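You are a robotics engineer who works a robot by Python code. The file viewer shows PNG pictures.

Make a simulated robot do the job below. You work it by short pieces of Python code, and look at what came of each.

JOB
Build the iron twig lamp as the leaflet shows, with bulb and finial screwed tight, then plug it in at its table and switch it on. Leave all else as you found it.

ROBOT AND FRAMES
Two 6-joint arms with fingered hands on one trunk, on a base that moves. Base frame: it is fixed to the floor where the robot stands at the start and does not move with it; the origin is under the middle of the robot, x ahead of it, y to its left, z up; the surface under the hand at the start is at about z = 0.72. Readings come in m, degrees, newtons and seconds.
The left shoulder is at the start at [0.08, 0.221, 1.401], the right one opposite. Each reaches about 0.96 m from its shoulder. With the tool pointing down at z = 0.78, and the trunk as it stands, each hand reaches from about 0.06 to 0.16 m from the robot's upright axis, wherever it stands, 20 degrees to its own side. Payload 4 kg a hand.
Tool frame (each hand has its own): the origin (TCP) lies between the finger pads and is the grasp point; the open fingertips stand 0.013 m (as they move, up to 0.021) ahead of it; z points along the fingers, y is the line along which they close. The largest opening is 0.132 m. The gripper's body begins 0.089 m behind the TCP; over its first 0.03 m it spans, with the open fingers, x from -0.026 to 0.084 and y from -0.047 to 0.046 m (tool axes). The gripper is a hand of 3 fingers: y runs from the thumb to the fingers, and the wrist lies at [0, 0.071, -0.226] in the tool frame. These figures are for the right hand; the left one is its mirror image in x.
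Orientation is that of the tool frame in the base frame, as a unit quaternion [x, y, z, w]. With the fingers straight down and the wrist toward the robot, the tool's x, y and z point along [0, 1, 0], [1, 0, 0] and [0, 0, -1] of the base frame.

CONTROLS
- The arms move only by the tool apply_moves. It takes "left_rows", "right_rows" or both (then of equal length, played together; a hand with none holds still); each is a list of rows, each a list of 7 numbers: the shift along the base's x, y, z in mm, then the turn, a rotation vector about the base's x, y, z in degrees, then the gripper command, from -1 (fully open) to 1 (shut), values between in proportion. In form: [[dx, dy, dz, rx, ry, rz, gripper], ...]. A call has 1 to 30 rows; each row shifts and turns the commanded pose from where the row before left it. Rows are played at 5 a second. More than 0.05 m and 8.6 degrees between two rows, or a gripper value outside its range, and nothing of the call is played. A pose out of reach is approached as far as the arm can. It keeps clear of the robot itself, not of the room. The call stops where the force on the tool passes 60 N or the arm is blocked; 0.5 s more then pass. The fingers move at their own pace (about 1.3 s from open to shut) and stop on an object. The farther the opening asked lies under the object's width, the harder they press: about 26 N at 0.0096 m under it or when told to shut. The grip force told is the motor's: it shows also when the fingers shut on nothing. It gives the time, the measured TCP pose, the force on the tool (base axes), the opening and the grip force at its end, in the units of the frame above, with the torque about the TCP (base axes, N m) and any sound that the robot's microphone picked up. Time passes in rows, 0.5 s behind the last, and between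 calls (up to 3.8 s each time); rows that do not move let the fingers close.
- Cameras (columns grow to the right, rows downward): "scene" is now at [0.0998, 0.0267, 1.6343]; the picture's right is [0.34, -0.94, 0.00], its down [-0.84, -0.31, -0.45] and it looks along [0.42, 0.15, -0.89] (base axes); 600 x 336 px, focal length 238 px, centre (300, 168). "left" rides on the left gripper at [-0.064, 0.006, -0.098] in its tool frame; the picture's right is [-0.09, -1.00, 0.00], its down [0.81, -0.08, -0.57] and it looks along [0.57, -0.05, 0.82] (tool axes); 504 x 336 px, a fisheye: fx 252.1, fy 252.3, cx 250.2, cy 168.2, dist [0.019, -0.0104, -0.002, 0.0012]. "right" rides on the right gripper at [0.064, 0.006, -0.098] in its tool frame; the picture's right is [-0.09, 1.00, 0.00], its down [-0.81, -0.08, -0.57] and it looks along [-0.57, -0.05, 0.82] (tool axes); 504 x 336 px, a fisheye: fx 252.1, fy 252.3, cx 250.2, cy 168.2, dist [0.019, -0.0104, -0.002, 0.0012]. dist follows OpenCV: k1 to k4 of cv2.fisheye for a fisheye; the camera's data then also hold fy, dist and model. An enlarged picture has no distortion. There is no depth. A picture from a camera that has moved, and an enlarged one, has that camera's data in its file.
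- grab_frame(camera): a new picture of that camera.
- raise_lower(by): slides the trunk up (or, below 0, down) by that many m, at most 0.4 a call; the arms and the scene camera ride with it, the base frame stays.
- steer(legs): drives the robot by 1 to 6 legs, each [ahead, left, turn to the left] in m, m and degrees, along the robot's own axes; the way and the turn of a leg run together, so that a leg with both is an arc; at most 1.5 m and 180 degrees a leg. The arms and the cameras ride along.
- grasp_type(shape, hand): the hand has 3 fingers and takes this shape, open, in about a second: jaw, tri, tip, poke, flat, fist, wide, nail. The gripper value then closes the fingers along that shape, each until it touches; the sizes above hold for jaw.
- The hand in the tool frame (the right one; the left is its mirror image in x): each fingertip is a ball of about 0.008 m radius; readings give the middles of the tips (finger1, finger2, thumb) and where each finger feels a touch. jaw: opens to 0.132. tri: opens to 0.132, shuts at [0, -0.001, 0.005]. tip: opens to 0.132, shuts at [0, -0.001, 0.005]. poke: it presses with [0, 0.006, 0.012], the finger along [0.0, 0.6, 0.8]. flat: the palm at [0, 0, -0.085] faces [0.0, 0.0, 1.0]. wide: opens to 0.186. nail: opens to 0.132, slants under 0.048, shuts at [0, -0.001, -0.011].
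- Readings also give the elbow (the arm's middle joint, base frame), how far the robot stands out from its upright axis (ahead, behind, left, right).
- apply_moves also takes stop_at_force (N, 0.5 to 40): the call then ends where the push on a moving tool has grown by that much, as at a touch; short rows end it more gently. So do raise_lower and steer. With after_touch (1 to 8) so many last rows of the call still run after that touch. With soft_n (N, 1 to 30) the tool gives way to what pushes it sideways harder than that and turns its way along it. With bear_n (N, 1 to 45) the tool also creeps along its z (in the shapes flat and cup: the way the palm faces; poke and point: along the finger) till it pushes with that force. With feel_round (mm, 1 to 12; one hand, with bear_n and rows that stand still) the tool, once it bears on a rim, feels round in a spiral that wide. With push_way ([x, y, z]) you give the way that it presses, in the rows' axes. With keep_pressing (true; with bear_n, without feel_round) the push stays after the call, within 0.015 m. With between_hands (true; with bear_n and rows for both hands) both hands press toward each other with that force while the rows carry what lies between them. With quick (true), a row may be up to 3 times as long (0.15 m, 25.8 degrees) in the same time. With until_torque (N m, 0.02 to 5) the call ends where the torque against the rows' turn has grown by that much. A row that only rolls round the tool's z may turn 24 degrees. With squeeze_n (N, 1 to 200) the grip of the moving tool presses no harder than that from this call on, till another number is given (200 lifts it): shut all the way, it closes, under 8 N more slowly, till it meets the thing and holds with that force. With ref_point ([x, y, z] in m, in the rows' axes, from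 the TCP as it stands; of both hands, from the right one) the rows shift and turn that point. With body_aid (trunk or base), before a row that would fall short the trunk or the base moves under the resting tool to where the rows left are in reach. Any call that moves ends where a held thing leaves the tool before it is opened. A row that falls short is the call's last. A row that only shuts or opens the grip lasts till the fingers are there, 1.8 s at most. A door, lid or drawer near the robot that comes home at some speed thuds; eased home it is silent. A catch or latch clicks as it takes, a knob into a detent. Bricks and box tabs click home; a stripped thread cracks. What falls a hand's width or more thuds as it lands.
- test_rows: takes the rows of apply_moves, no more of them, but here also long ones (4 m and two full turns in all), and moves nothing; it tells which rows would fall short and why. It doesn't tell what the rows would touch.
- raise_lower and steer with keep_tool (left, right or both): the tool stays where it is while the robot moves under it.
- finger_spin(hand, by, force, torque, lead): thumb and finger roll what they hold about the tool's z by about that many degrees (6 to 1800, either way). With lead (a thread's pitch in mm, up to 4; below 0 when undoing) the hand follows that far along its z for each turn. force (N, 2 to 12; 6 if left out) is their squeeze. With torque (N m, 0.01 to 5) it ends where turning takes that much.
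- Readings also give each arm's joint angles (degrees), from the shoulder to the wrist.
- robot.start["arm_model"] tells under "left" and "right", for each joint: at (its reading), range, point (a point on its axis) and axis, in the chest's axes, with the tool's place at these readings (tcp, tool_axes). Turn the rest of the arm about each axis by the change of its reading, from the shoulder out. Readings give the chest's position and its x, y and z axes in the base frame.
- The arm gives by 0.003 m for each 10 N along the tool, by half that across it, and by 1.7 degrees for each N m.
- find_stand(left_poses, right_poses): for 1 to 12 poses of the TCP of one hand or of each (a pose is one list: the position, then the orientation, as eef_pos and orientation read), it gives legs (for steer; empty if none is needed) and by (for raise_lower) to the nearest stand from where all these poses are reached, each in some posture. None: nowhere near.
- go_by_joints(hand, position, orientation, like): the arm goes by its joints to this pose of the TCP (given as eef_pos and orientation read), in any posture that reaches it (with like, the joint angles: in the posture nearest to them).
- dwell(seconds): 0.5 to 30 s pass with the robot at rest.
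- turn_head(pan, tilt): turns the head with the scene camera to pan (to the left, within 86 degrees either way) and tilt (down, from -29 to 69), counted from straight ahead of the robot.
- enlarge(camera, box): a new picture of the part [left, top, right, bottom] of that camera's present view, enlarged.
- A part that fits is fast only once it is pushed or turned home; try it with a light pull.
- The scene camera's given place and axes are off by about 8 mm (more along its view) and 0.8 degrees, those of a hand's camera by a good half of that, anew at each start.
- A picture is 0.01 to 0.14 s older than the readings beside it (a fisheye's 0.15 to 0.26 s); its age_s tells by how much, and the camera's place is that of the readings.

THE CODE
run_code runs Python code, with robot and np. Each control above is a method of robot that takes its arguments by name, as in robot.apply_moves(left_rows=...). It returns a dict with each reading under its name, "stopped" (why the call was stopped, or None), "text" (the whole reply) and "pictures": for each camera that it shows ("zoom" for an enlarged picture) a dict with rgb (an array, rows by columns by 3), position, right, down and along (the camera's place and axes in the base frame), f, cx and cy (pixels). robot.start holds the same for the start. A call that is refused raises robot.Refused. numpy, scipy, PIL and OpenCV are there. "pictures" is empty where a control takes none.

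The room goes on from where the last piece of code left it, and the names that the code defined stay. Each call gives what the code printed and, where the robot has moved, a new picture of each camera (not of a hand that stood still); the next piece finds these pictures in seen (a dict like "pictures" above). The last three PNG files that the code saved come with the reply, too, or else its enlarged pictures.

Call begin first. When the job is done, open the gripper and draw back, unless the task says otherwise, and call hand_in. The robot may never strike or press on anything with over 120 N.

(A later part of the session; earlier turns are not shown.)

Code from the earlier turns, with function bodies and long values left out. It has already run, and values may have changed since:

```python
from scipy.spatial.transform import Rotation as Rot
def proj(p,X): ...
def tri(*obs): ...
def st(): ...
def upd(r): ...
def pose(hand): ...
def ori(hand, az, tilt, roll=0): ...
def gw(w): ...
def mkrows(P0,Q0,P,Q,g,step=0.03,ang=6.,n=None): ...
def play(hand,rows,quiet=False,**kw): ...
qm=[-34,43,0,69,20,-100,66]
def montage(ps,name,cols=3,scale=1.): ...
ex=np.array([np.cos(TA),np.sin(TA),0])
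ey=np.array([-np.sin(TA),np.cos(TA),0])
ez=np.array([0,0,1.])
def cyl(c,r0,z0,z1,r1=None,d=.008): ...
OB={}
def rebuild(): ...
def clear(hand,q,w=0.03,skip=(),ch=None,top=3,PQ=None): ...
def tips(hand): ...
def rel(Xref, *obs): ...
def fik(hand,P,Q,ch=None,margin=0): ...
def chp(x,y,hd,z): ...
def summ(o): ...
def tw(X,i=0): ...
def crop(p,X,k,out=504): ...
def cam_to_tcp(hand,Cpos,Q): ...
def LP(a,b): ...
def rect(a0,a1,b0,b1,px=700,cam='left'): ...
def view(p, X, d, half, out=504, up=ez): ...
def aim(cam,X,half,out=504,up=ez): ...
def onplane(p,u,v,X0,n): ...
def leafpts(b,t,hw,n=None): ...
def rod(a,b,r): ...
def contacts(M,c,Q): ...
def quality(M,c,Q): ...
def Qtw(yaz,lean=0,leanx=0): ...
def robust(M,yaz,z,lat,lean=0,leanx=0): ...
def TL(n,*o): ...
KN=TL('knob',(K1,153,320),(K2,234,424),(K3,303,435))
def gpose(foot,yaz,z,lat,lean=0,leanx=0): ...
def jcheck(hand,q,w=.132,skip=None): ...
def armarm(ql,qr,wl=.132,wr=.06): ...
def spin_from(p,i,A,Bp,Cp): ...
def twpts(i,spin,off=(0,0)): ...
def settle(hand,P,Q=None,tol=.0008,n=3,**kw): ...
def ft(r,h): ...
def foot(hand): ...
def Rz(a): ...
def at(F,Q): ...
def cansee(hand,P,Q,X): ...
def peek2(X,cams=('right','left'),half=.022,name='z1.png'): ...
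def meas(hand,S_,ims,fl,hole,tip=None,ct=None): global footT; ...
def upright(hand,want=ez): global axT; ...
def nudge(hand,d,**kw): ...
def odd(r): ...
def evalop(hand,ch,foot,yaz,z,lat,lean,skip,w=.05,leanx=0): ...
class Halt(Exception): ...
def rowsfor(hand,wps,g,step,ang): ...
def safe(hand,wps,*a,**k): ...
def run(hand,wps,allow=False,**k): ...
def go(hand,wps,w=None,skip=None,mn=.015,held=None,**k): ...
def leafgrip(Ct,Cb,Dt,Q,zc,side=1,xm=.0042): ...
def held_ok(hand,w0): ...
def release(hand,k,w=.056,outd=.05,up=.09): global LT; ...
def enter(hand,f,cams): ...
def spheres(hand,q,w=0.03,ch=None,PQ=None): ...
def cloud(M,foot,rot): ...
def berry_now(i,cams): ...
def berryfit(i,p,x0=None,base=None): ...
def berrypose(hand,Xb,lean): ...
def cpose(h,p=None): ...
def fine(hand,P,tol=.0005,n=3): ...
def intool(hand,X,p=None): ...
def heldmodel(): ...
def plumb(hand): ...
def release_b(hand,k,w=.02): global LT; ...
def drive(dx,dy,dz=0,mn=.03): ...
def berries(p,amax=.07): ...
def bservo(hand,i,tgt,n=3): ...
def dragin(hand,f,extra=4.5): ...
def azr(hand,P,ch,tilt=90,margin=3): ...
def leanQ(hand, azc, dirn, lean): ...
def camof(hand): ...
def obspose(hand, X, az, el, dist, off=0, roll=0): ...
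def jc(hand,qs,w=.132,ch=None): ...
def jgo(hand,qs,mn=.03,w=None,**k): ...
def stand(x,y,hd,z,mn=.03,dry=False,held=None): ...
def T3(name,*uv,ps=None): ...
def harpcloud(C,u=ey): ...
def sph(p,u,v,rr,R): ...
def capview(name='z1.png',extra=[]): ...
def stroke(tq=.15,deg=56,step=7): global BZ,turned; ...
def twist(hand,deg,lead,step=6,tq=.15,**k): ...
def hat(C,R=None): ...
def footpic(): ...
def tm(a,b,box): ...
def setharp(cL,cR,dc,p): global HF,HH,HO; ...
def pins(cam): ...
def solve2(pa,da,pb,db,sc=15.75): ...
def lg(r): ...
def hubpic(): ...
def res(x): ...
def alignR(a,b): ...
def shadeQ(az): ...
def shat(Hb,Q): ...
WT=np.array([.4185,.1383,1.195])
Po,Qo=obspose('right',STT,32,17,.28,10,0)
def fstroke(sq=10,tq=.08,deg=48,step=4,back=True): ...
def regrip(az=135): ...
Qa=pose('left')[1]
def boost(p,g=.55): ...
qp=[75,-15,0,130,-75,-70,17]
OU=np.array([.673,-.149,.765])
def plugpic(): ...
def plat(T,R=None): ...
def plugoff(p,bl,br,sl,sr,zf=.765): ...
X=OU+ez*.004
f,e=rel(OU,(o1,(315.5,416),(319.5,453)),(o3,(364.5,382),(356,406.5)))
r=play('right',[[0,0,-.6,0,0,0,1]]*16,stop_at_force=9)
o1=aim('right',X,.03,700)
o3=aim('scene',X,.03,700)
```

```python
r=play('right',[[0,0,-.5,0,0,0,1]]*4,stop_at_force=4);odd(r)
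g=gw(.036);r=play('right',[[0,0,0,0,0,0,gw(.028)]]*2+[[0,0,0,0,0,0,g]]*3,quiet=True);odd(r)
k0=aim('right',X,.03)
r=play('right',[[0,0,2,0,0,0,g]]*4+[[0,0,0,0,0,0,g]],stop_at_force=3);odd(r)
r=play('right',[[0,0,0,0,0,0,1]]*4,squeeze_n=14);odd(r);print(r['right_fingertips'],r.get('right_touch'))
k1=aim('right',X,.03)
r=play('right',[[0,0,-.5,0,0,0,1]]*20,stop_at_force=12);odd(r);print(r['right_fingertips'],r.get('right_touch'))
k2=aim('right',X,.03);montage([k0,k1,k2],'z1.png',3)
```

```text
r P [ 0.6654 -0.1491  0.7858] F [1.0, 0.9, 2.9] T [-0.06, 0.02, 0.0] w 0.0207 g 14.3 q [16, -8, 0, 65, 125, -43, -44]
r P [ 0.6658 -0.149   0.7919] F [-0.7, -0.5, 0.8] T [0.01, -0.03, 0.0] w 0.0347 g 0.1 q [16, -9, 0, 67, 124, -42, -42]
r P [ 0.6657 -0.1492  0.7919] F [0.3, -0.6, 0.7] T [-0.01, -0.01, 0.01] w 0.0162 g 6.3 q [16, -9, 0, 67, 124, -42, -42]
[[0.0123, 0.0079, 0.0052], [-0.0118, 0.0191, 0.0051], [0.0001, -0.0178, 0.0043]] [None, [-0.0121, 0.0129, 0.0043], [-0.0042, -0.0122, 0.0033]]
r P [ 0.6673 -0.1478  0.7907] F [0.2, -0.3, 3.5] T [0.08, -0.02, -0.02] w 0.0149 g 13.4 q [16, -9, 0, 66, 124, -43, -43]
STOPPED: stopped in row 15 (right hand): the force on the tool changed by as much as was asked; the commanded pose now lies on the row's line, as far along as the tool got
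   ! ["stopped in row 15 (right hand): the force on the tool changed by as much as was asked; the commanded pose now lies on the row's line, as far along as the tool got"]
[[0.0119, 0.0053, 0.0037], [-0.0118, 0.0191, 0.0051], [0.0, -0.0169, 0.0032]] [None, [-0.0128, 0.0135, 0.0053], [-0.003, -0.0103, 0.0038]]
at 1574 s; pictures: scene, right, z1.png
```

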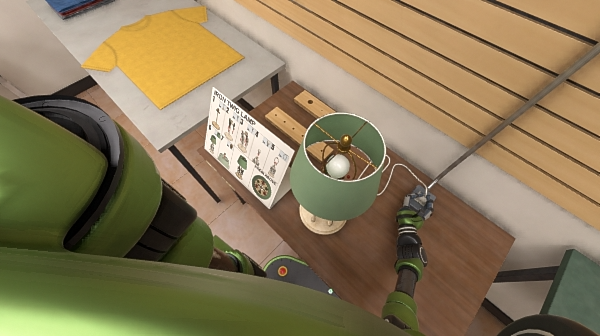

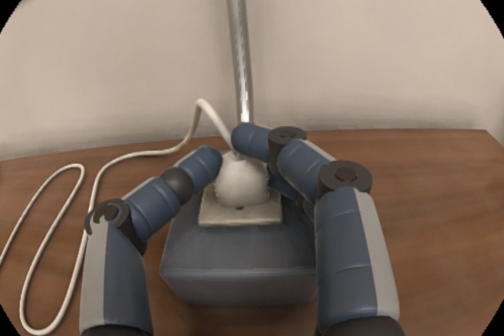

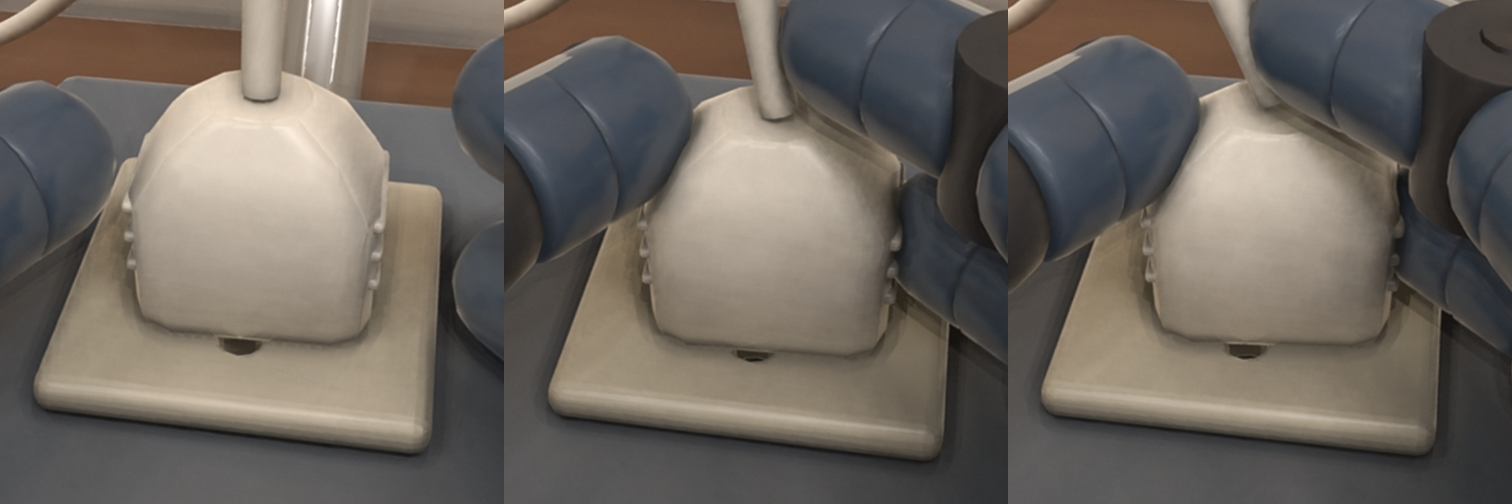

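```python
g=gw(.036);r=play('right',[[0,0,0,0,0,0,gw(.026)]]*2+[[0,0,0,0,0,0,g]]*3,quiet=True);odd(r)
k0=aim('right',X,.03)
P_,Q_=pose('right');r=play('right',mkrows(P_,Q_,np.array([.6663,-.1483,.7872]),Q_,g,.002,3)+[[0,0,0,0,0,0,g]],stop_at_force=3);odd(r)
r=play('right',[[0,0,0,0,0,0,1]]*4,squeeze_n=10);odd(r);print(r['right_fingertips'],r.get('right_touch'))
k1=aim('right',X,.03)
for i in range(4):
    r=play('right',[[0,0,.5,0,0,0,1]]*2+[[0,0,0,0,0,0,1]]*3,quiet=True);odd(r);print(r['right_eef_pos'],r['right_contact_force'])
    if r['right_contact_force'][2]<-2.5: break
k2=aim('right',X,.03);montage([k0,k1,k2],'z1.png',3)
```

```text
r P [ 0.6652 -0.1497  0.7885] F [0.7, 0.9, 0.0] T [0.03, 0.0, 0.03] w 0.0361 g 0.0 q [16, -8, 0, 66, 125, -43, -44]
r P [ 0.6654 -0.1497  0.7887] F [0.5, 0.4, 0.8] T [0.02, -0.02, -0.01] w 0.0203 g 6.5 q [16, -8, 0, 66, 125, -43, -44]
[[0.012, 0.0089, 0.0048], [-0.0121, 0.0188, 0.0047], [-0.0005, -0.0209, 0.0034]] [[0.0066, 0.0053, 0.0052], [-0.0117, 0.0121, 0.0033], [-0.0026, -0.0151, 0.0038]]
[0.6654, -0.1489, 0.7886] [0.0, -1.3, 1.0]
[0.6669, -0.1494, 0.7895] [0.9, -0.1, -0.2]
[0.6657, -0.1496, 0.79] [-0.3, -0.5, -1.5]
[0.6648, -0.1486, 0.7916] [-0.7, -0.3, 0.0]
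at 1584 s; pictures: scene, z1.png
```

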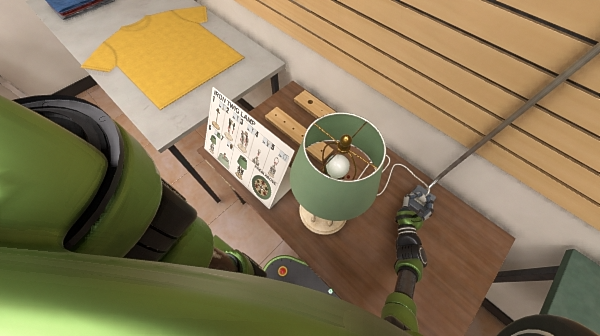

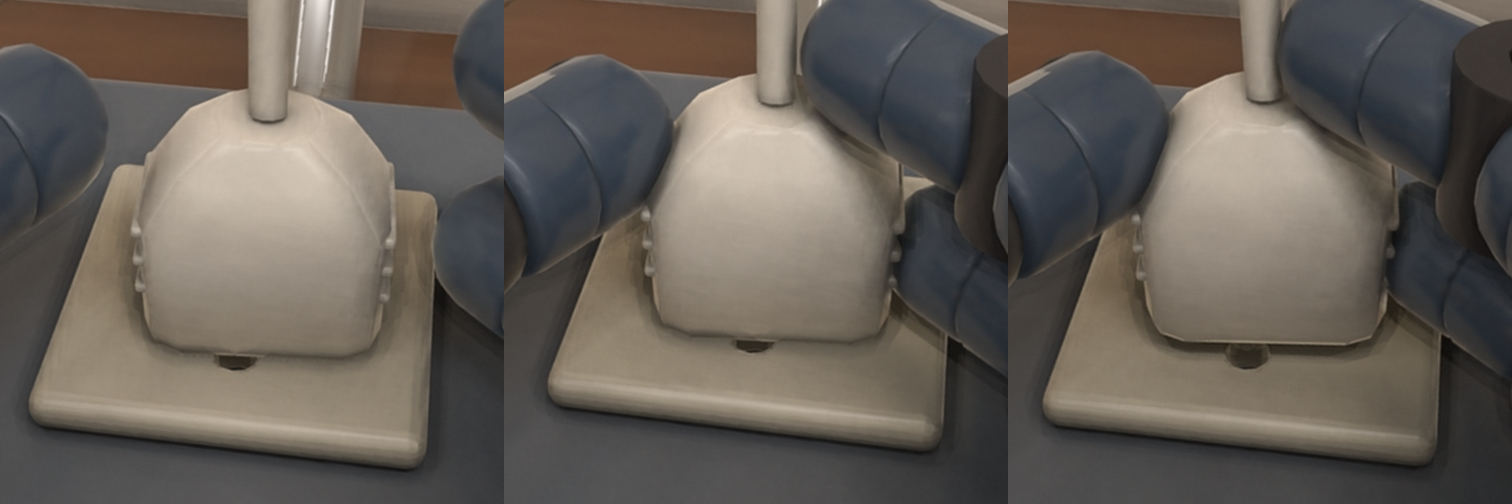

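```python
P_,Q_=pose('right');ref=np.array([OU[0]-P_[0]-.001,OU[1]-P_[1],0])
r=play('right',[[0,0,0,0,0,-1.3,1]]*4+[[0,0,0,0,0,0,1]]*2,ref_point=[float(x) for x in ref],squeeze_n=22);odd(r)
k0=aim('right',X,.03)
r=play('right',[[0,0,-.5,0,0,0,1]]*24,stop_at_force=16);odd(r);print(r['right_fingertips'],r.get('right_touch'),tips('right'))
k1=aim('right',X,.03);k2=aim('scene',X,.03);montage([k0,k1,k2],'z1.png',3)
```

```text
r P [ 0.6661 -0.1483  0.7917] F [-0.6, 0.2, 0.3] T [-0.02, -0.02, -0.01] w 0.018 g 21.8 q [11, -9, 0, 67, 137, -36, -51]
r P [ 0.6657 -0.1481  0.7895] F [0.2, -0.2, 2.7] T [0.04, -0.03, 0.0] w 0.018 g 22.2 q [11, -9, 0, 66, 137, -37, -52]
STOPPED: stopped in row 23 (right hand): the force on the tool changed by as much as was asked; the commanded pose now lies on the row's line, as far along as the tool got
   ! ["stopped in row 23 (right hand): the force on the tool changed by as much as was asked; the commanded pose now lies on the row's line, as far along as the tool got"]
[[0.0124, 0.0074, 0.005], [-0.0122, 0.0193, 0.0051], [0.0001, -0.0186, 0.0038]] [[0.0056, 0.0055, 0.006], [-0.012, 0.0132, 0.0043], [-0.0032, -0.0135, 0.003]] [array([ 0.6701, -0.1566,  0.8015]), array([ 0.6656, -0.1679,  0.777 ]), array([ 0.6733, -0.1307,  0.7892])]
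at 1590 s; pictures: scene, right, z1.png
```

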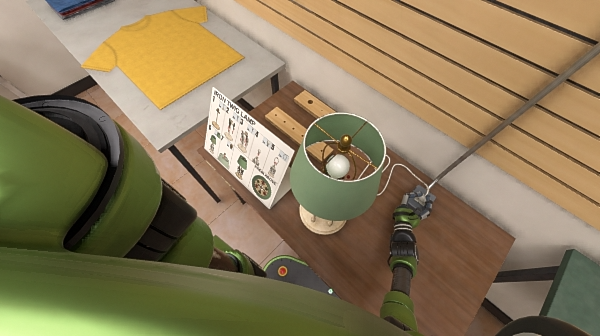

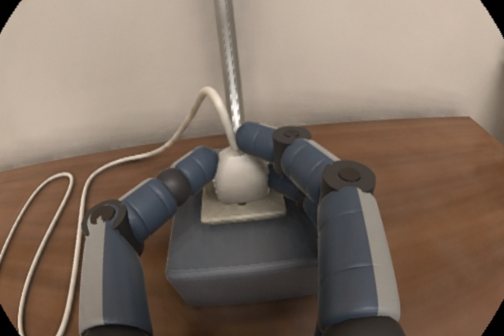

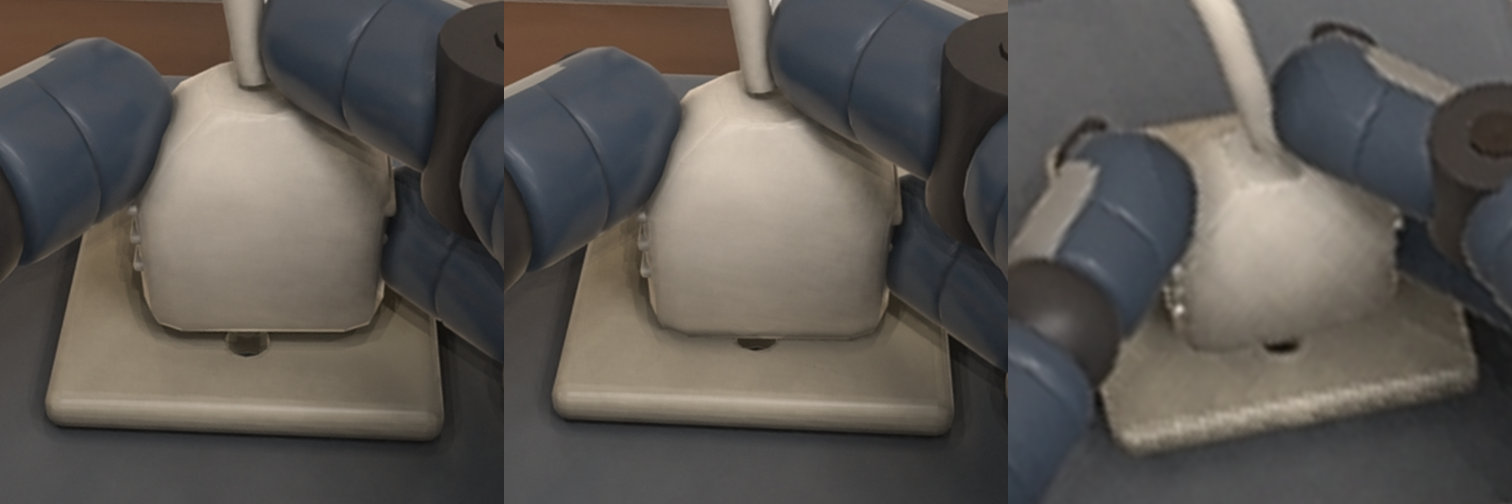

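```python
r=play('right',[[0,0,-.7,0,0,0,1]]*24,stop_at_force=23);odd(r);print(r['right_fingertips'],r.get('right_touch'))
k0=aim('right',X,.03)
g=gw(.042);r=play('right',[[0,0,0,0,0,0,gw(.026)]]*2+[[0,0,0,0,0,0,g]]*4);odd(r)
k1=aim('right',X,.03)
P_,Q_=pose('right');r=play('right',[[*(-Q_[:,2]*6+ez*1.5),0,0,0,g]]*9,stop_at_force=3);odd(r)
r=upd(robot.dwell(seconds=2));odd(r)
k2=aim('right',X,.03);k3=aim('scene',X,.03);montage([k0,k1,k2,k3],'z1.png',2)
```

```text
r P [ 0.6679 -0.1473  0.7892] F [-0.8, -0.4, 5.7] T [0.09, -0.01, 0.0] w 0.0182 g 22.4 q [11, -8, 0, 64, 139, -38, -55]
STOPPED: stopped in row 19 (right hand): the force on the tool changed by as much as was asked; the commanded pose now lies on the row's line, as far along as the tool got
heard snap
   ! ['heard: snap', "stopped in row 19 (right hand): the force on the tool changed by as much as was asked; the commanded pose now lies on the row's line, as far along as the tool got"]
[[0.0124, 0.0074, 0.005], [-0.0122, 0.0193, 0.0051], [0.0001, -0.0181, 0.001]] [[0.0062, 0.0051, 0.0055], [-0.0123, 0.014, 0.0037], [-0.0032, -0.0133, 0.0026]]
r P [ 0.6693 -0.1471  0.7892] F [-0.4, -0.9, 0.5] T [0.01, 0.01, 0.01] w 0.0411 g 0.1 q [11, -8, 0, 64, 139, -38, -54]
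r P [ 0.6158 -0.1361  0.8029] F [-0.5, -0.6, 0.0] T [-0.03, 0.0, 0.01] w 0.0411 g 0.1 q [7, -17, 0, 75, 143, -34, -57]
at 1603 s; pictures: scene, right, z1.png
```

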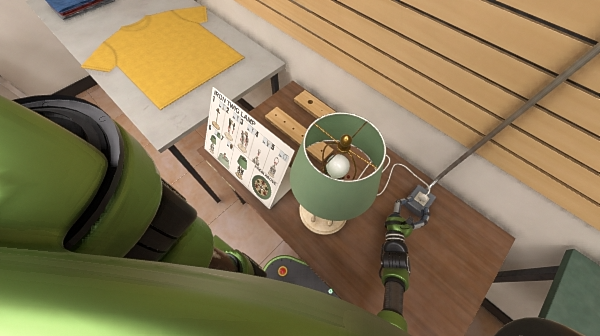

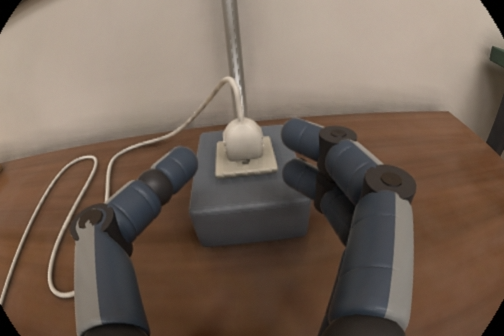

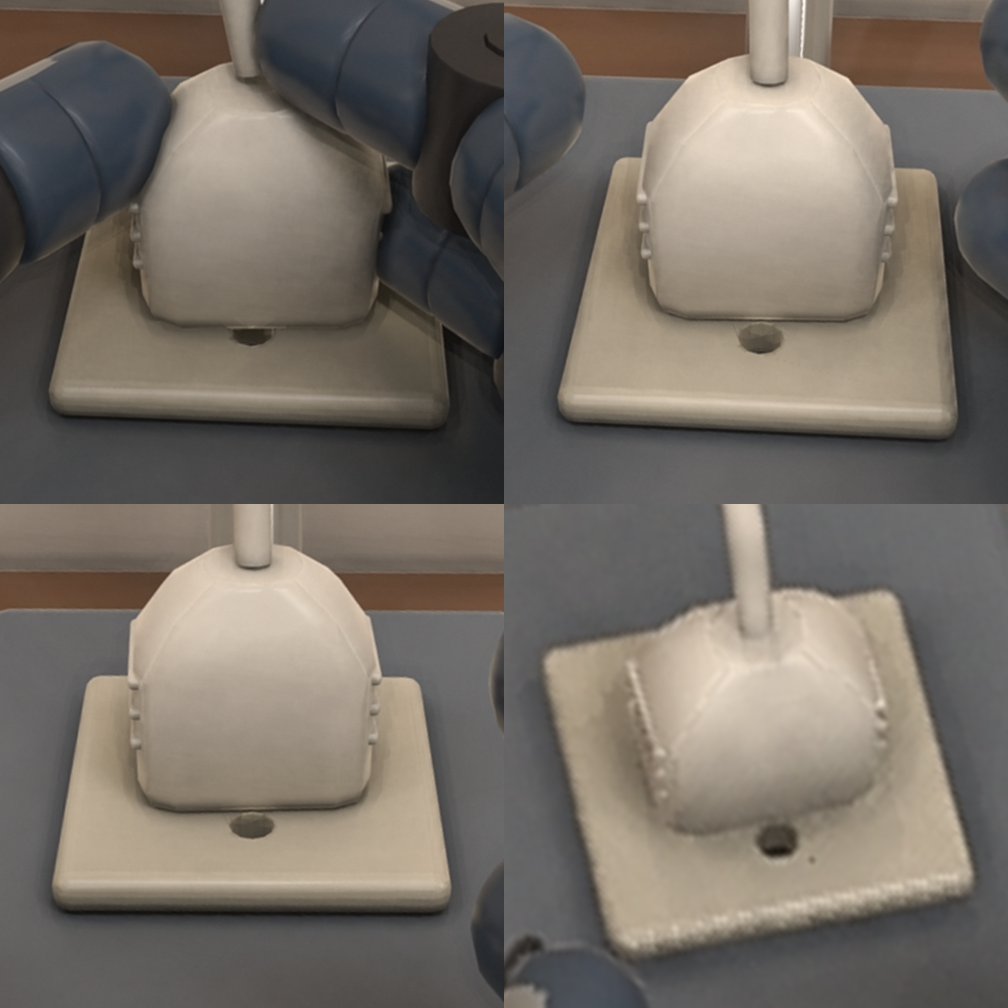

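```python
OB['plug']=cyl(OU,.013,.765,.85,d=.006)
OB['shade']=np.vstack([cyl(WT,.1205,1.036,1.202,.0895,.004)]);rebuild()
def knobQ(roll,up=12,base=180):
    # left hand, camera down, pointing along +ex and 'up' deg upward; then rolled about the knob's axis (clockwise from the front positive)
    Q=ori('left',-7.3,-up,base);return Rot.from_rotvec(ex*np.radians(roll)).as_matrix()@Q
KO=np.array([0,.002,.0045])
def kat(roll,up=12,back=0,base=180):
    Q=knobQ(roll,up,base);return (KN-Q@KO-Q[:,2]*back,Q)
for up in (5,10,15,20):
    o=[]
    for roll in (-45,-30,-15,0,15,30,45):
        P,Q=kat(roll,up);o.append((roll,clear('left',qp,.012,['stem','table','leaflet','wall','harp','lbulb'],chp(-2,0,0,1.4),1,(P,Q))[0]))
    print(up,o)
for bx,by,hd,z in ((-.30,-.05,0,1.30),(-.25,-.05,0,1.40),(-.30,0,0,1.35),(-.25,.05,0,1.35),(-.25,.0,15,1.3),(-.2,-.05,15,1.35),(-.2,.05,15,1.35)):
    ch=chp(bx,by,hd,z);print(bx,by,hd,z,[[np.round(q).astype(int).tolist() for q in fik('left',*kat(r_,15),ch,3) if q[5]<0] for r_ in (-35,0,35)])
    print('    obs',[(az,ro,[np.round(q).astype(int).tolist() for q in fik('right',*obspose('right',KN,az,2,.30,10,ro),ch,5) if q[5]<0]) for az in (55,70) for ro in (0,90)])
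```

```text
5 [(-45, (-0.008, 'shade', 'fing')), (-30, (-0.004, 'shade', 'fing')), (-15, (0.001, 'shade', 'fing')), (0, (0.009, 'shade', 'fing')), (15, (0.01, 'shade', 'fing')), (30, (0.001, 'shade', 'fing')), (45, (-0.005, 'shade', 'fing'))]
10 [(-45, (-0.004, 'shade', 'fing')), (-30, (-0.0, 'shade', 'fing')), (-15, (0.007, 'shade', 'fing')), (0, (0.015, 'shade', 'fing')), (15, (0.016, 'shade', 'fing')), (30, (0.006, 'shade', 'fing')), (45, (-0.003, 'shade', 'fing'))]
15 [(-45, (-0.002, 'shade', 'fing')), (-30, (0.004, 'shade', 'fing')), (-15, (0.012, 'shade', 'fing')), (0, (0.021, 'shade', 'fing')), (15, (0.021, 'shade', 'fing')), (30, (0.01, 'shade', 'fing')), (45, (0.0, 'shade', 'fing'))]
20 [(-45, (0.001, 'shade', 'fing')), (-30, (0.009, 'shade', 'fing')), (-15, (0.017, 'shade', 'fing')), (0, (0.026, 'lt3', 'cam')), (15, (0.021, 'lt3', 'fing')), (30, (0.012, 'lt3', 'fing')), (45, (0.004, 'shade', 'fing'))]
-0.3 -0.05 0 1.3 [[[-13, 1, 0, 108, -60, -56, 3]], [[-10, 0, 0, 101, -95, -43, 7]], [[-3, 0, 0, 96, -142, -35, 22]]]
    obs [(55, 0, [[-7, 8, 0, 84, 107, -89, -13]]), (55, 90, []), (70, 0, []), (70, 90, [[-13, -1, 0, 103, 138, -39, 55]])]
-0.25 -0.05 0 1.4 [[[-15, -7, 0, 100, -72, -51, 23]], [[-12, -7, 0, 91, -111, -48, 29]], [[-4, -6, 0, 84, -151, -49, 35]]]
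    obs [(55, 0, [[-8, 3, 0, 73, 107, -93, -28]]), (55, 90, []), (70, 0, []), (70, 90, [[-15, -8, 0, 93, 149, -51, 39]])]
-0.3 0 0 1.35 [[[-20, 2, 0, 98, -69, -58, 16]], [[-17, 2, 0, 90, -103, -52, 17]], [[-11, 1, 0, 86, -141, -47, 22]]]
    obs [(55, 0, [[-1, 9, 0, 75, 107, -98, -19]]), (55, 90, []), (70, 0, []), (70, 90, [[-6, -2, 0, 96, 139, -50, 56]])]
-0.25 0.05 0 1.35 [[[-30, -1, 0, 102, -72, -67, 19]], [[-27, -3, 0, 95, -102, -61, 13]], [[-20, -4, 0, 92, -134, -53, 12]]]
    obs [(55, 0, [[7, 1, 0, 84, 107, -105, -15]]), (55, 90, []), (70, 0, []), (70, 90, [[3, -10, 0, 104, 135, -56, 63]])]
-0.25 0.0 15 1.3 [[[-37, 5, 0, 103, -65, -62, 8]], [[-34, 3, 0, 96, -97, -51, 6]], [[-27, 2, 0, 93, -134, -41, 12]]]
    obs [(55, 0, [[19, -9, 0, 103, 108, -99, -8]]), (55, 90, []), (70, 0, []), (70, 90, [[13, -19, 0, 119, 133, -48, 66]])]
-0.2 -0.05 15 1.35 [[[-32, -6, 0, 106, -67, -55, 14]], [[-28, -6, 0, 98, -103, -48, 17]], [[-21, -6, 0, 93, -145, -43, 27]]]
    obs [(55, 0, [[9, -15, 0, 100, 107, -93, -19]]), (55, 90, []), (70, 0, []), (70, 90, [[-1, -25, 0, 115, 147, -47, 42]])]
-0.2 0.05 15 1.35 [[[-46, 1, 0, 100, -72, -68, 20]], [[-43, -1, 0, 93, -102, -62, 13]], [[-36, -2, 0, 90, -134, -54, 11]]]
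    obs [(55, 0, []), (55, 90, []), (70, 0, []), (70, 90, [[26, -26, 0, 116, 133, -64, 67]])]
at 1603 s; pictures: none, as the robot has not moved
```

```python
go('right',[(np.array([.58,-.20,.88]),ori('right',0,8)),(np.array([.60,-.26,1.0]),ori('right',10,0))],w=.05,mn=.02)
stand(-.27,.0,15,1.40,mn=.05)
stand(-.27,.0,0,1.35,mn=.05)
Pa,Qa=kat(0,17,.13);qa=[q for q in fik('left',Pa,Qa,None,3) if q[5]<0];print(Pa,qa)
qm=[20,-25,0,125,-90,-55,17]
jc('left',[qm,qa[0]],.04)
Po,Qo=obspose('right',KN,58,2,.30,10,0);print(Po);safe('right',[(np.array([.27,-.25,.99]),ori('right',35,-15)),(Po,Qo)],.132)
```

```text
clear (0.025, 'outlet', 'tip', 0, 1, 8) arm-arm 0.158 end q [56, -16, 0, 107, 90, -90, 1] held 
  TEST: right hand would fall short: row 2, 3 (row 2: the arm would meet the robot's body; short by 0.004 m and 1.0 degrees; another posture of the arm reaches the last pose; with body_aid the robot looks for a place from which the rows are in reach)
Traceback (most recent call last):
  File "code266", line 1, in <module>
    go('right',[(np.array([.58,-.20,.88]),ori('right',0,8)),(np.array([.60,-.26,1.0]),ori('right',10,0))],w=.05,mn=.02)
    ~~^^^^^^^^^^^^^^^^^^^^^^^^^^^^^^^^^^^^^^^^^^^^^^^^^^^^^^^^^^^^^^^^^^^^^^^^^^^^^^^^^^^^^^^^^^^^^^^^^^^^^^^^^^^^^^^^^
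  File "code81", line 22, in go
    if not safe(hand,wps,w or max(st()[hand+'_width'],.02),skip,mn,held): raise Halt('not safe')
                                                                          ^^^^^^^^^^^^^^^^^^^^^^
Halt: not safe
at 1603 s; pictures: scene
```

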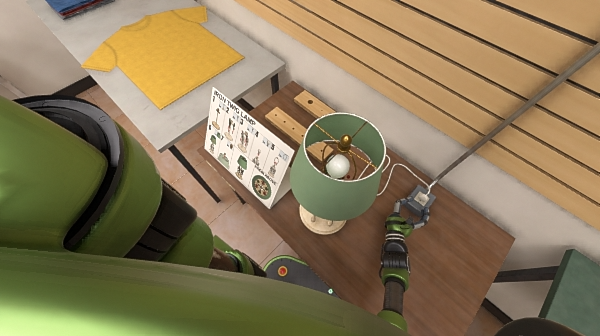

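```python
stand(-.27,.0,15,1.52,mn=.02)
stand(-.27,.0,0,1.52,mn=.05)
P_,Q_=pose('right');print(P_)
go('right',[(np.array([.32,-.28,1.02]),ori('right',-5,0)),(np.array([.33,-.27,1.16]),ori('right',15,-5))],w=.05,mn=.04)
stand(-.27,.0,0,1.35,mn=.05)
Pa,Qa=kat(0,17,.13);qa=[q for q in fik('left',Pa,Qa,None,3) if q[5]<0];print(Pa,qa)
qm=[20,-25,0,125,-90,-55,17]
jc('left',[qm,qa[0]],.04)
Po,Qo=obspose('right',KN,58,2,.30,10,0);print(Po);safe('right',[(np.array([.30,-.18,.99]),ori('right',35,-15)),(Po,Qo)],.132)
```

```text
stand clear (0.016, 'outlet', 'tip', 'right', 0)
Traceback (most recent call last):
  File "code267", line 1, in <module>
    stand(-.27,.0,15,1.52,mn=.02)
    ~~~~~^^^^^^^^^^^^^^^^^^^^^^^^
  File "code152", line 20, in stand
    if m<mn: raise Halt('stand not safe')
             ^^^^^^^^^^^^^^^^^^^^^^^^^^^^
Halt: stand not safe
at 1603 s; pictures: none, as the robot has not moved
```

```python
x0,y0,h0=st()['robot x, y, heading'];stand(x0,y0,h0,1.52,mn=.015)
stand(-.27,.0,15,1.52,mn=.05)
stand(-.27,.0,0,1.52,mn=.05)
P_,Q_=pose('right');print(P_)
go('right',[(np.array([.32,-.28,1.02]),ori('right',-5,0)),(np.array([.33,-.27,1.16]),ori('right',15,-5))],w=.05,mn=.04)
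stand(-.27,.0,0,1.35,mn=.05)
Pa,Qa=kat(0,17,.13);qa=[q for q in fik('left',Pa,Qa,None,3) if q[5]<0];print(Pa,qa)
qm=[20,-25,0,125,-90,-55,17]
jc('left',[qm,qa[0]],.04)
Po,Qo=obspose('right',KN,58,2,.30,10,0);print(Po);safe('right',[(np.array([.30,-.18,.99]),ori('right',35,-15)),(Po,Qo)],.132)
```

```text
stand clear (0.016, 'outlet', 'tip', 'right', 0)
[0.0496, 0.0055, 15.7] [0.0487, 0.0038, 1.5189]
l P [-0.1157  0.651   1.3052] F [0.0, 0.4, 0.0] T [0.01, -0.01, 0.01] w 0.0353 g 0.0 q [75, -15, 0, 130, -75, -70, 17]
r P [ 0.6145 -0.1357  0.9206] F [0.2, -0.2, 0.0] T [0.02, 0.0, -0.01] w 0.0411 g 0.1 q [7, -17, 0, 75, 143, -34, -57]
stand clear (0.068, 'plug', 'tip', 'right', 0)
[-0.2731, 0.0016, 15.7] [-0.2727, -0.0005, 1.5203]
l P [-0.4377  0.6461  1.306 ] F [0.2, -0.2, -0.1] T [0.0, 0.0, -0.04] w 0.0353 g 0.0 q [75, -15, 0, 130, -75, -70, 17]
r P [ 0.2959 -0.14    0.9226] F [0.1, 0.5, -0.5] T [-0.04, 0.0, 0.03] w 0.0411 g 0.1 q [7, -17, 0, 75, 143, -34, -57]
stand clear (0.16, 'table', 'wrist', 'right', 0)
[-0.2696, 0.0002, 0.0] [-0.27, 0.0008, 1.5197]
l P [-0.2545  0.6675  1.3069] F [-0.4, 0.3, 0.6] T [0.0, 0.01, 0.0] w 0.0353 g 0.1 q [75, -15, 0, 130, -75, -70, 17]
r P [ 0.2378 -0.2883  0.9216] F [0.3, -0.1, 0.5] T [-0.01, 0.01, 0.04] w 0.0411 g 0.0 q [7, -17, 0, 75, 143, -34, -57]
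[ 0.2378 -0.2883  0.9216]
clear (0.167, 'table', 'wrist', 0, 1, 10) arm-arm 0.22 end q [28, -2, 0, 98, 93, -83, 2] held 
r P [ 0.3295 -0.2699  1.1613] F [-0.6, 0.4, -0.4] T [-0.06, 0.01, 0.02] w 0.0409 g 0.1 q [28, -2, 0, 98, 93, -83, 2]
  err mm [-0.5  0.1  1.3] deg [-0.25 -0.02  0.03]
stand clear (0.166, 'table', 'elbow', 'right', 27)
[-0.2696, 0.0002, 0.0] [-0.2692, -0.0013, 1.351]
l P [-0.2547  0.6667  1.1373] F [0.1, -0.6, 0.3] T [-0.01, -0.03, -0.04] w 0.0353 g 0.0 q [76, -15, 0, 130, -75, -70, 17]
r P [ 0.3288 -0.2687  0.9922] F [0.2, 0.1, 0.5] T [0.03, 0.01, -0.07] w 0.0409 g 0.1 q [28, -2, 0, 99, 93, -83, 2]
[0.2511 0.1602 0.9708] [array([ -24.2555,  -19.8381,    0.    ,  102.4304, -108.9595,  -61.3114,   27.0486])]
min (0.054, 'shade', 'tip') 23 26 aa 0.239 end (0.063, 'shade', 'tip')
[ 0.2756 -0.0115  1.    ]
clear (0.08, 'shade', 'tip', 1, 14, 14) arm-arm 0.245 end q [0, 7, 0, 77, 107, -102, -18] held
at 1615 s; pictures: scene, right, left
```

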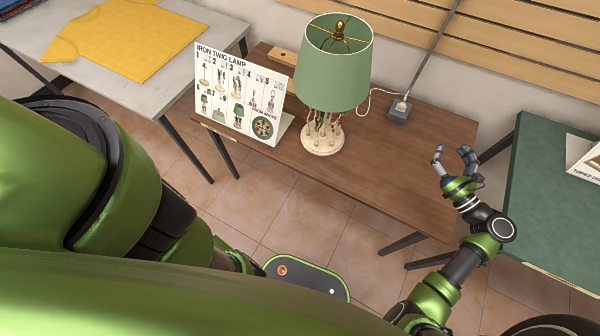

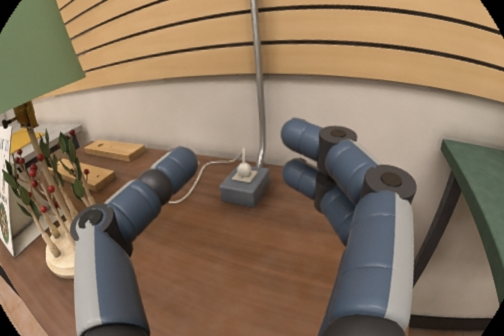

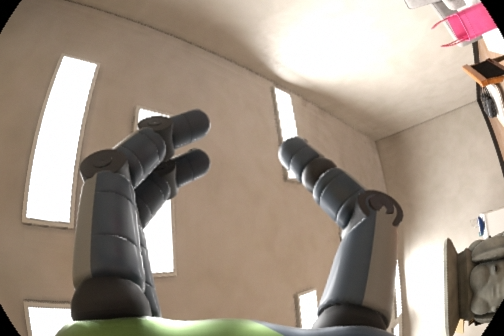

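```python
go('right',[(np.array([.30,-.18,.99]),ori('right',35,-15)),(Po,Qo)],w=.132,mn=.04,g=-1)
qm=[15,-20,0,108,-100,-58,22]
jgo('left',[qm,qa[0]],w=.04,mn=.05)
o1=aim('right',KN,.14,750);o2=aim('left',KN,.10,750);montage([o1,o2],'z1.png',2)
k1=aim('right',KN,.03);k2=aim('left',KN,.03);montage([k1,k2],'z2.png',2)
```

```text
clear (0.08, 'shade', 'tip', 1, 14, 14) arm-arm 0.245 end q [0, 7, 0, 77, 107, -102, -18] held 
r P [ 0.2759 -0.0105  0.9989] F [0.2, 0.8, -0.1] T [-0.05, 0.02, -0.03] w 0.1306 g 0.0 q [0, 6, 0, 78, 107, -102, -17]
  err mm [ 0.3  1.  -1.1] deg [0.29 0.21 0.01]
min (0.059, 'shade', 'tip') 24 26 aa 0.077 end (0.063, 'shade', 'tip')
l P [0.2518 0.1595 0.9694] F [-0.3, 0.5, -0.1] T [0.0, 0.0, 0.01] w 0.0359 g 0.1 q [-25, -20, 0, 103, -109, -62, 26]
  err mm [ 0.5 -0.9 -1.3] deg [ 0.15  0.19 -0.06]
at 1623 s; pictures: scene, right, left, z1.png, z2.png
```

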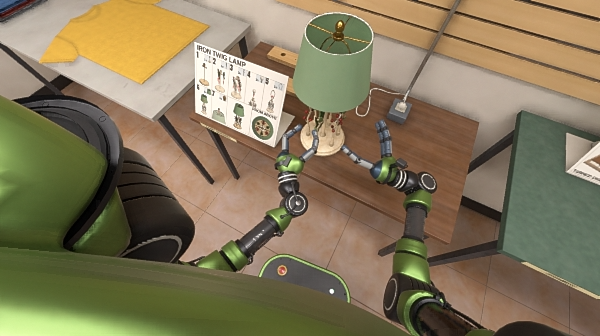

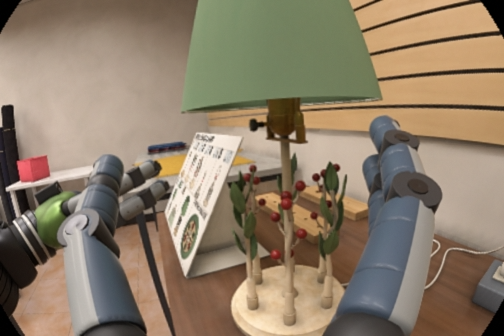

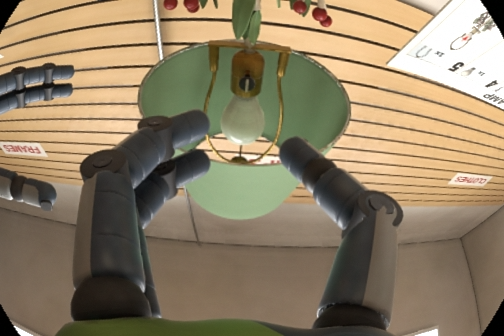

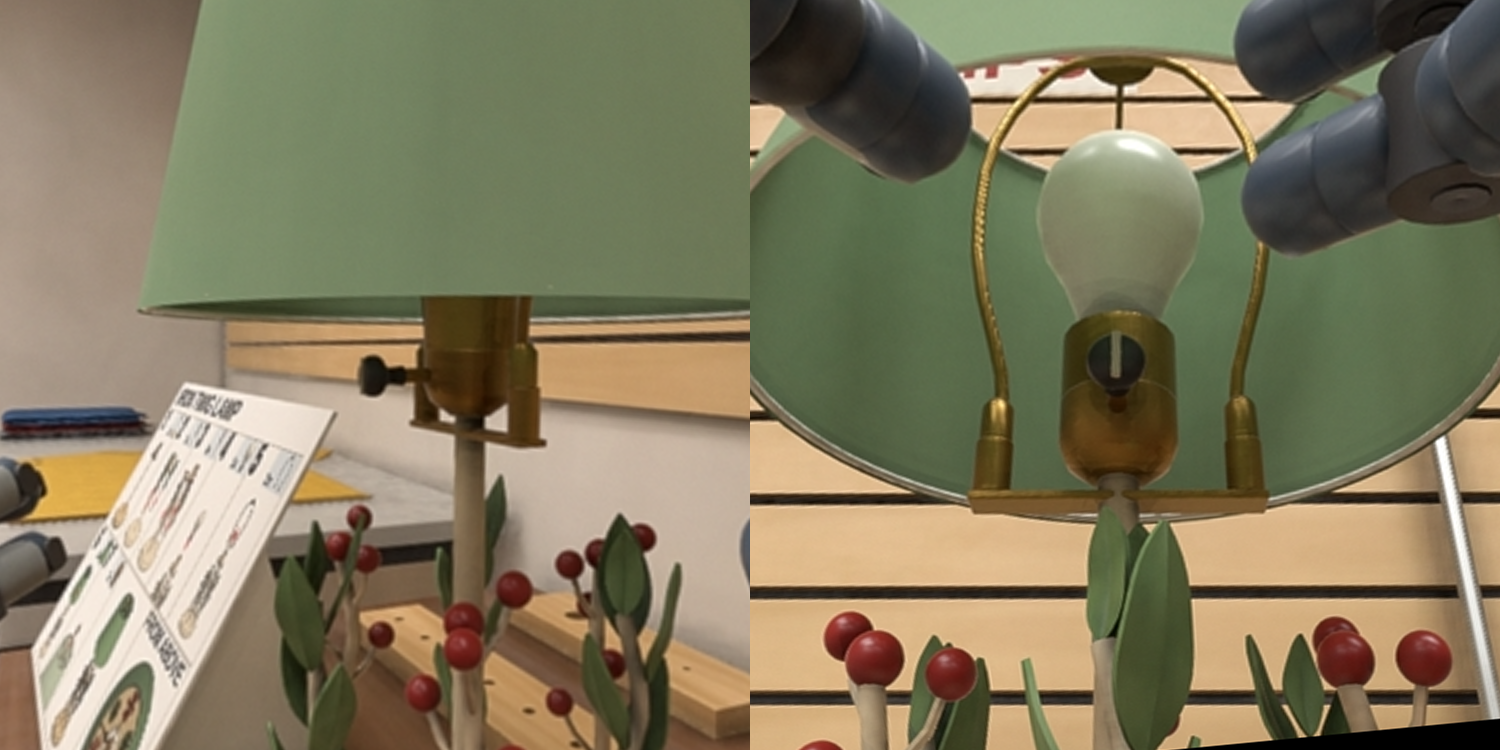

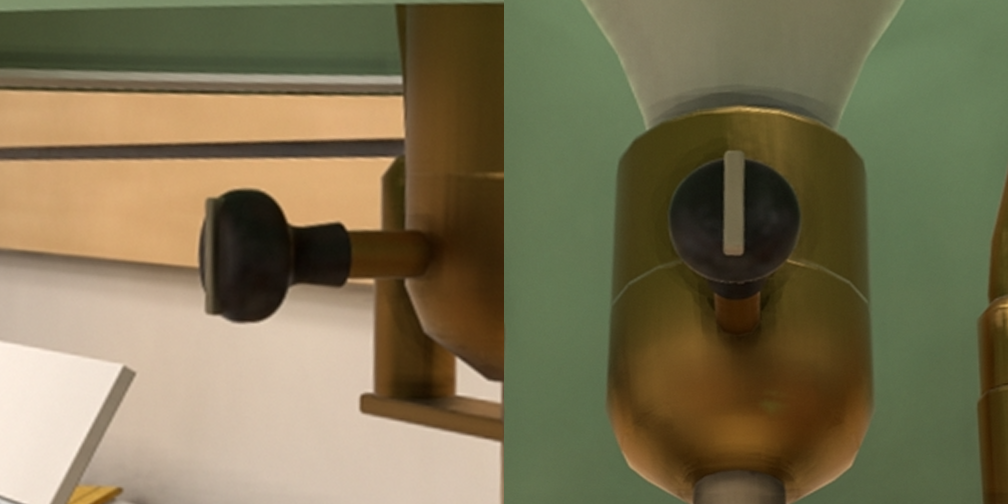

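```python
K2=T3('knob',(244,255),(231,220),ps=(k1,k2));print(K2-KN);KN=(K2*2+KN)/3
OB['shade']=np.vstack([cyl(WT,.1205,KN[2]+.024,1.202,.0895,.004)]);rebuild();KO=np.array([0,.0022,.0045])
for up in (14,17,20):
    print(up,[(roll,clear('left',qp,w,['stem','table','leaflet','wall','harp','lbulb'],chp(-2,0,0,1.4),1,kat(roll,up))[0][:2]) for roll,w in ((-25,.026),(-20,.026),(-25,.011),(0,.011),(30,.011),(35,.011),(35,.022),(40,.011))])
g=gw(.026);r=play('left',[[0,0,0,0,0,0,g]]*3,quiet=True)
r=go('left',[kat(-10,17,.07),kat(-20,17,.025)],w=.026,mn=.006,skip=['stem'],step=.01,ang=3,stop_at_force=1.5)
o1=aim('right',KN-ex*.04,.08,750);o2=aim('left',KN,.035,750);montage([o1,o2],'z1.png',2)
for o in (o1,o2): print([proj(o,t).round() for t in tips('left')],proj(o,KN).round())
```

```text
knob [0.3772 0.144  1.0114] [2. 2.]
[-0.0012  0.0021  0.0012]
14 [(-25, (0.003, 'shade')), (-20, (0.006, 'shade')), (-25, (0.004, 'shade')), (0, (0.018, 'shade')), (30, (0.007, 'shade')), (35, (0.004, 'shade')), (35, (0.002, 'shade')), (40, (0.0, 'shade'))]
17 [(-25, (0.007, 'shade')), (-20, (0.009, 'shade')), (-25, (0.007, 'shade')), (0, (0.021, 'shade')), (30, (0.009, 'shade')), (35, (0.007, 'shade')), (35, (0.005, 'shade')), (40, (0.003, 'shade'))]
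20 [(-25, (0.009, 'shade')), (-20, (0.012, 'shade')), (-25, (0.011, 'shade')), (0, (0.024, 'shade')), (30, (0.012, 'lt3')), (35, (0.008, 'shade')), (35, (0.006, 'shade')), (40, (0.006, 'shade'))]
clear (0.007, 'shade', 'fing', 1, 3, 3) arm-arm 0.046 end q [-23, -6, 0, 100, -86, -58, 20] held 
l P [0.3502 0.1465 1.0012] F [-0.4, -0.3, 0.3] T [-0.01, 0.0, 0.04] w 0.0252 g 0.1 q [-23, -6, 0, 101, -87, -59, 20]
  err mm [ 0.6  0.5 -0.9] deg [ 0.13  0.07 -0.04]
[array([507., 435.]), array([461., 330.]), array([419., 442.])] [549. 374.]
[array([588., 284.]), array([453.,  62.]), array([ 37., 403.])] [375. 375.]
at 1628 s; pictures: scene, left, z1.png
```

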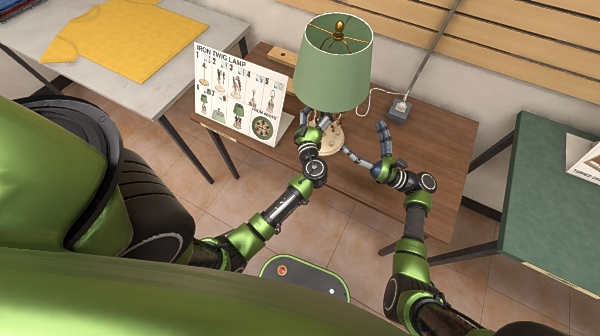

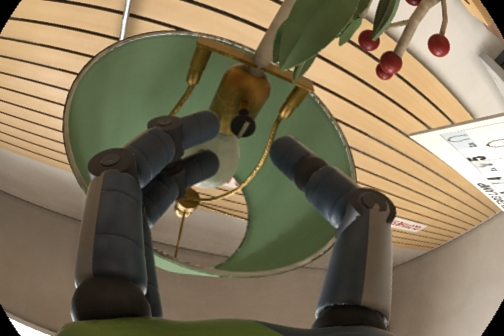

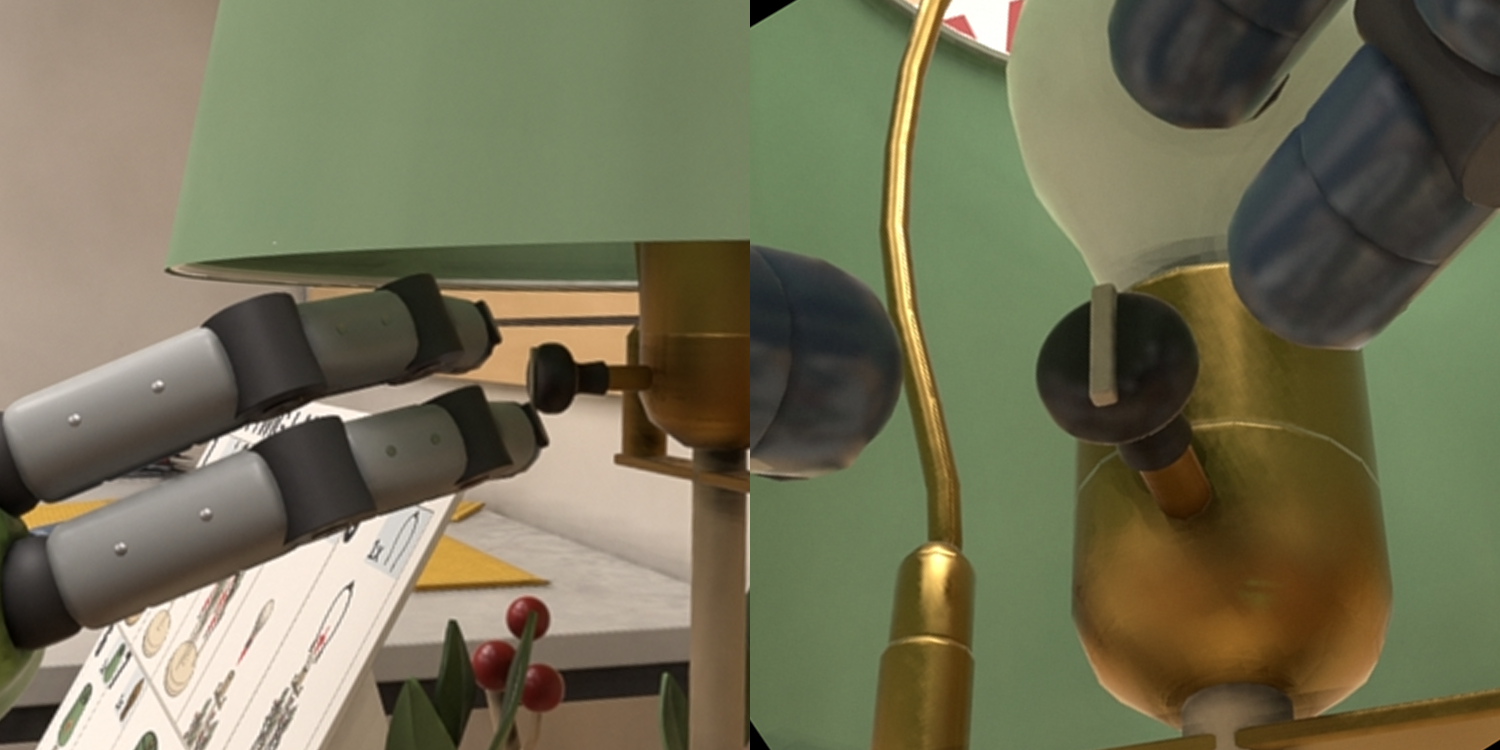

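```python
K3,e=tri((o1,553,378-3),(o2,368,368));c=intool('left',K3,o2);print(K3,e,c)
P_,Q_=pose('left');d=Q_@(c-KO*1000);print(d)
r=play('left',[[*(d/6),0,0,0,g]]*6+[[0,0,0,0,0,0,g]],stop_at_force=1.5);odd(r)
o1=aim('right',KN-ex*.04,.08,750);o2=aim('left',KN,.035,750);montage([o1,o2],'z1.png',2)
for o in (o1,o2): print([proj(o,t).round() for t in tips('left')],proj(o,KN).round())
```

```text
[0.3781 0.1436 1.0113] [0.0009 0.0009] [-0.7  0.9 29.9]
[24.7521  0.3611  5.8772]
l P [0.374  0.1469 1.0075] F [-0.5, 0.4, -0.1] T [0.0, 0.02, -0.01] w 0.0252 g 0.1 q [-21, -3, 0, 98, -86, -57, 19]
[array([607., 401.]), array([561., 301.]), array([509., 412.])] [549. 374.]
[array([601., 396.]), array([479., 214.]), array([134., 513.])] [375. 375.]
at 1630 s; pictures: scene, left, z1.png
```

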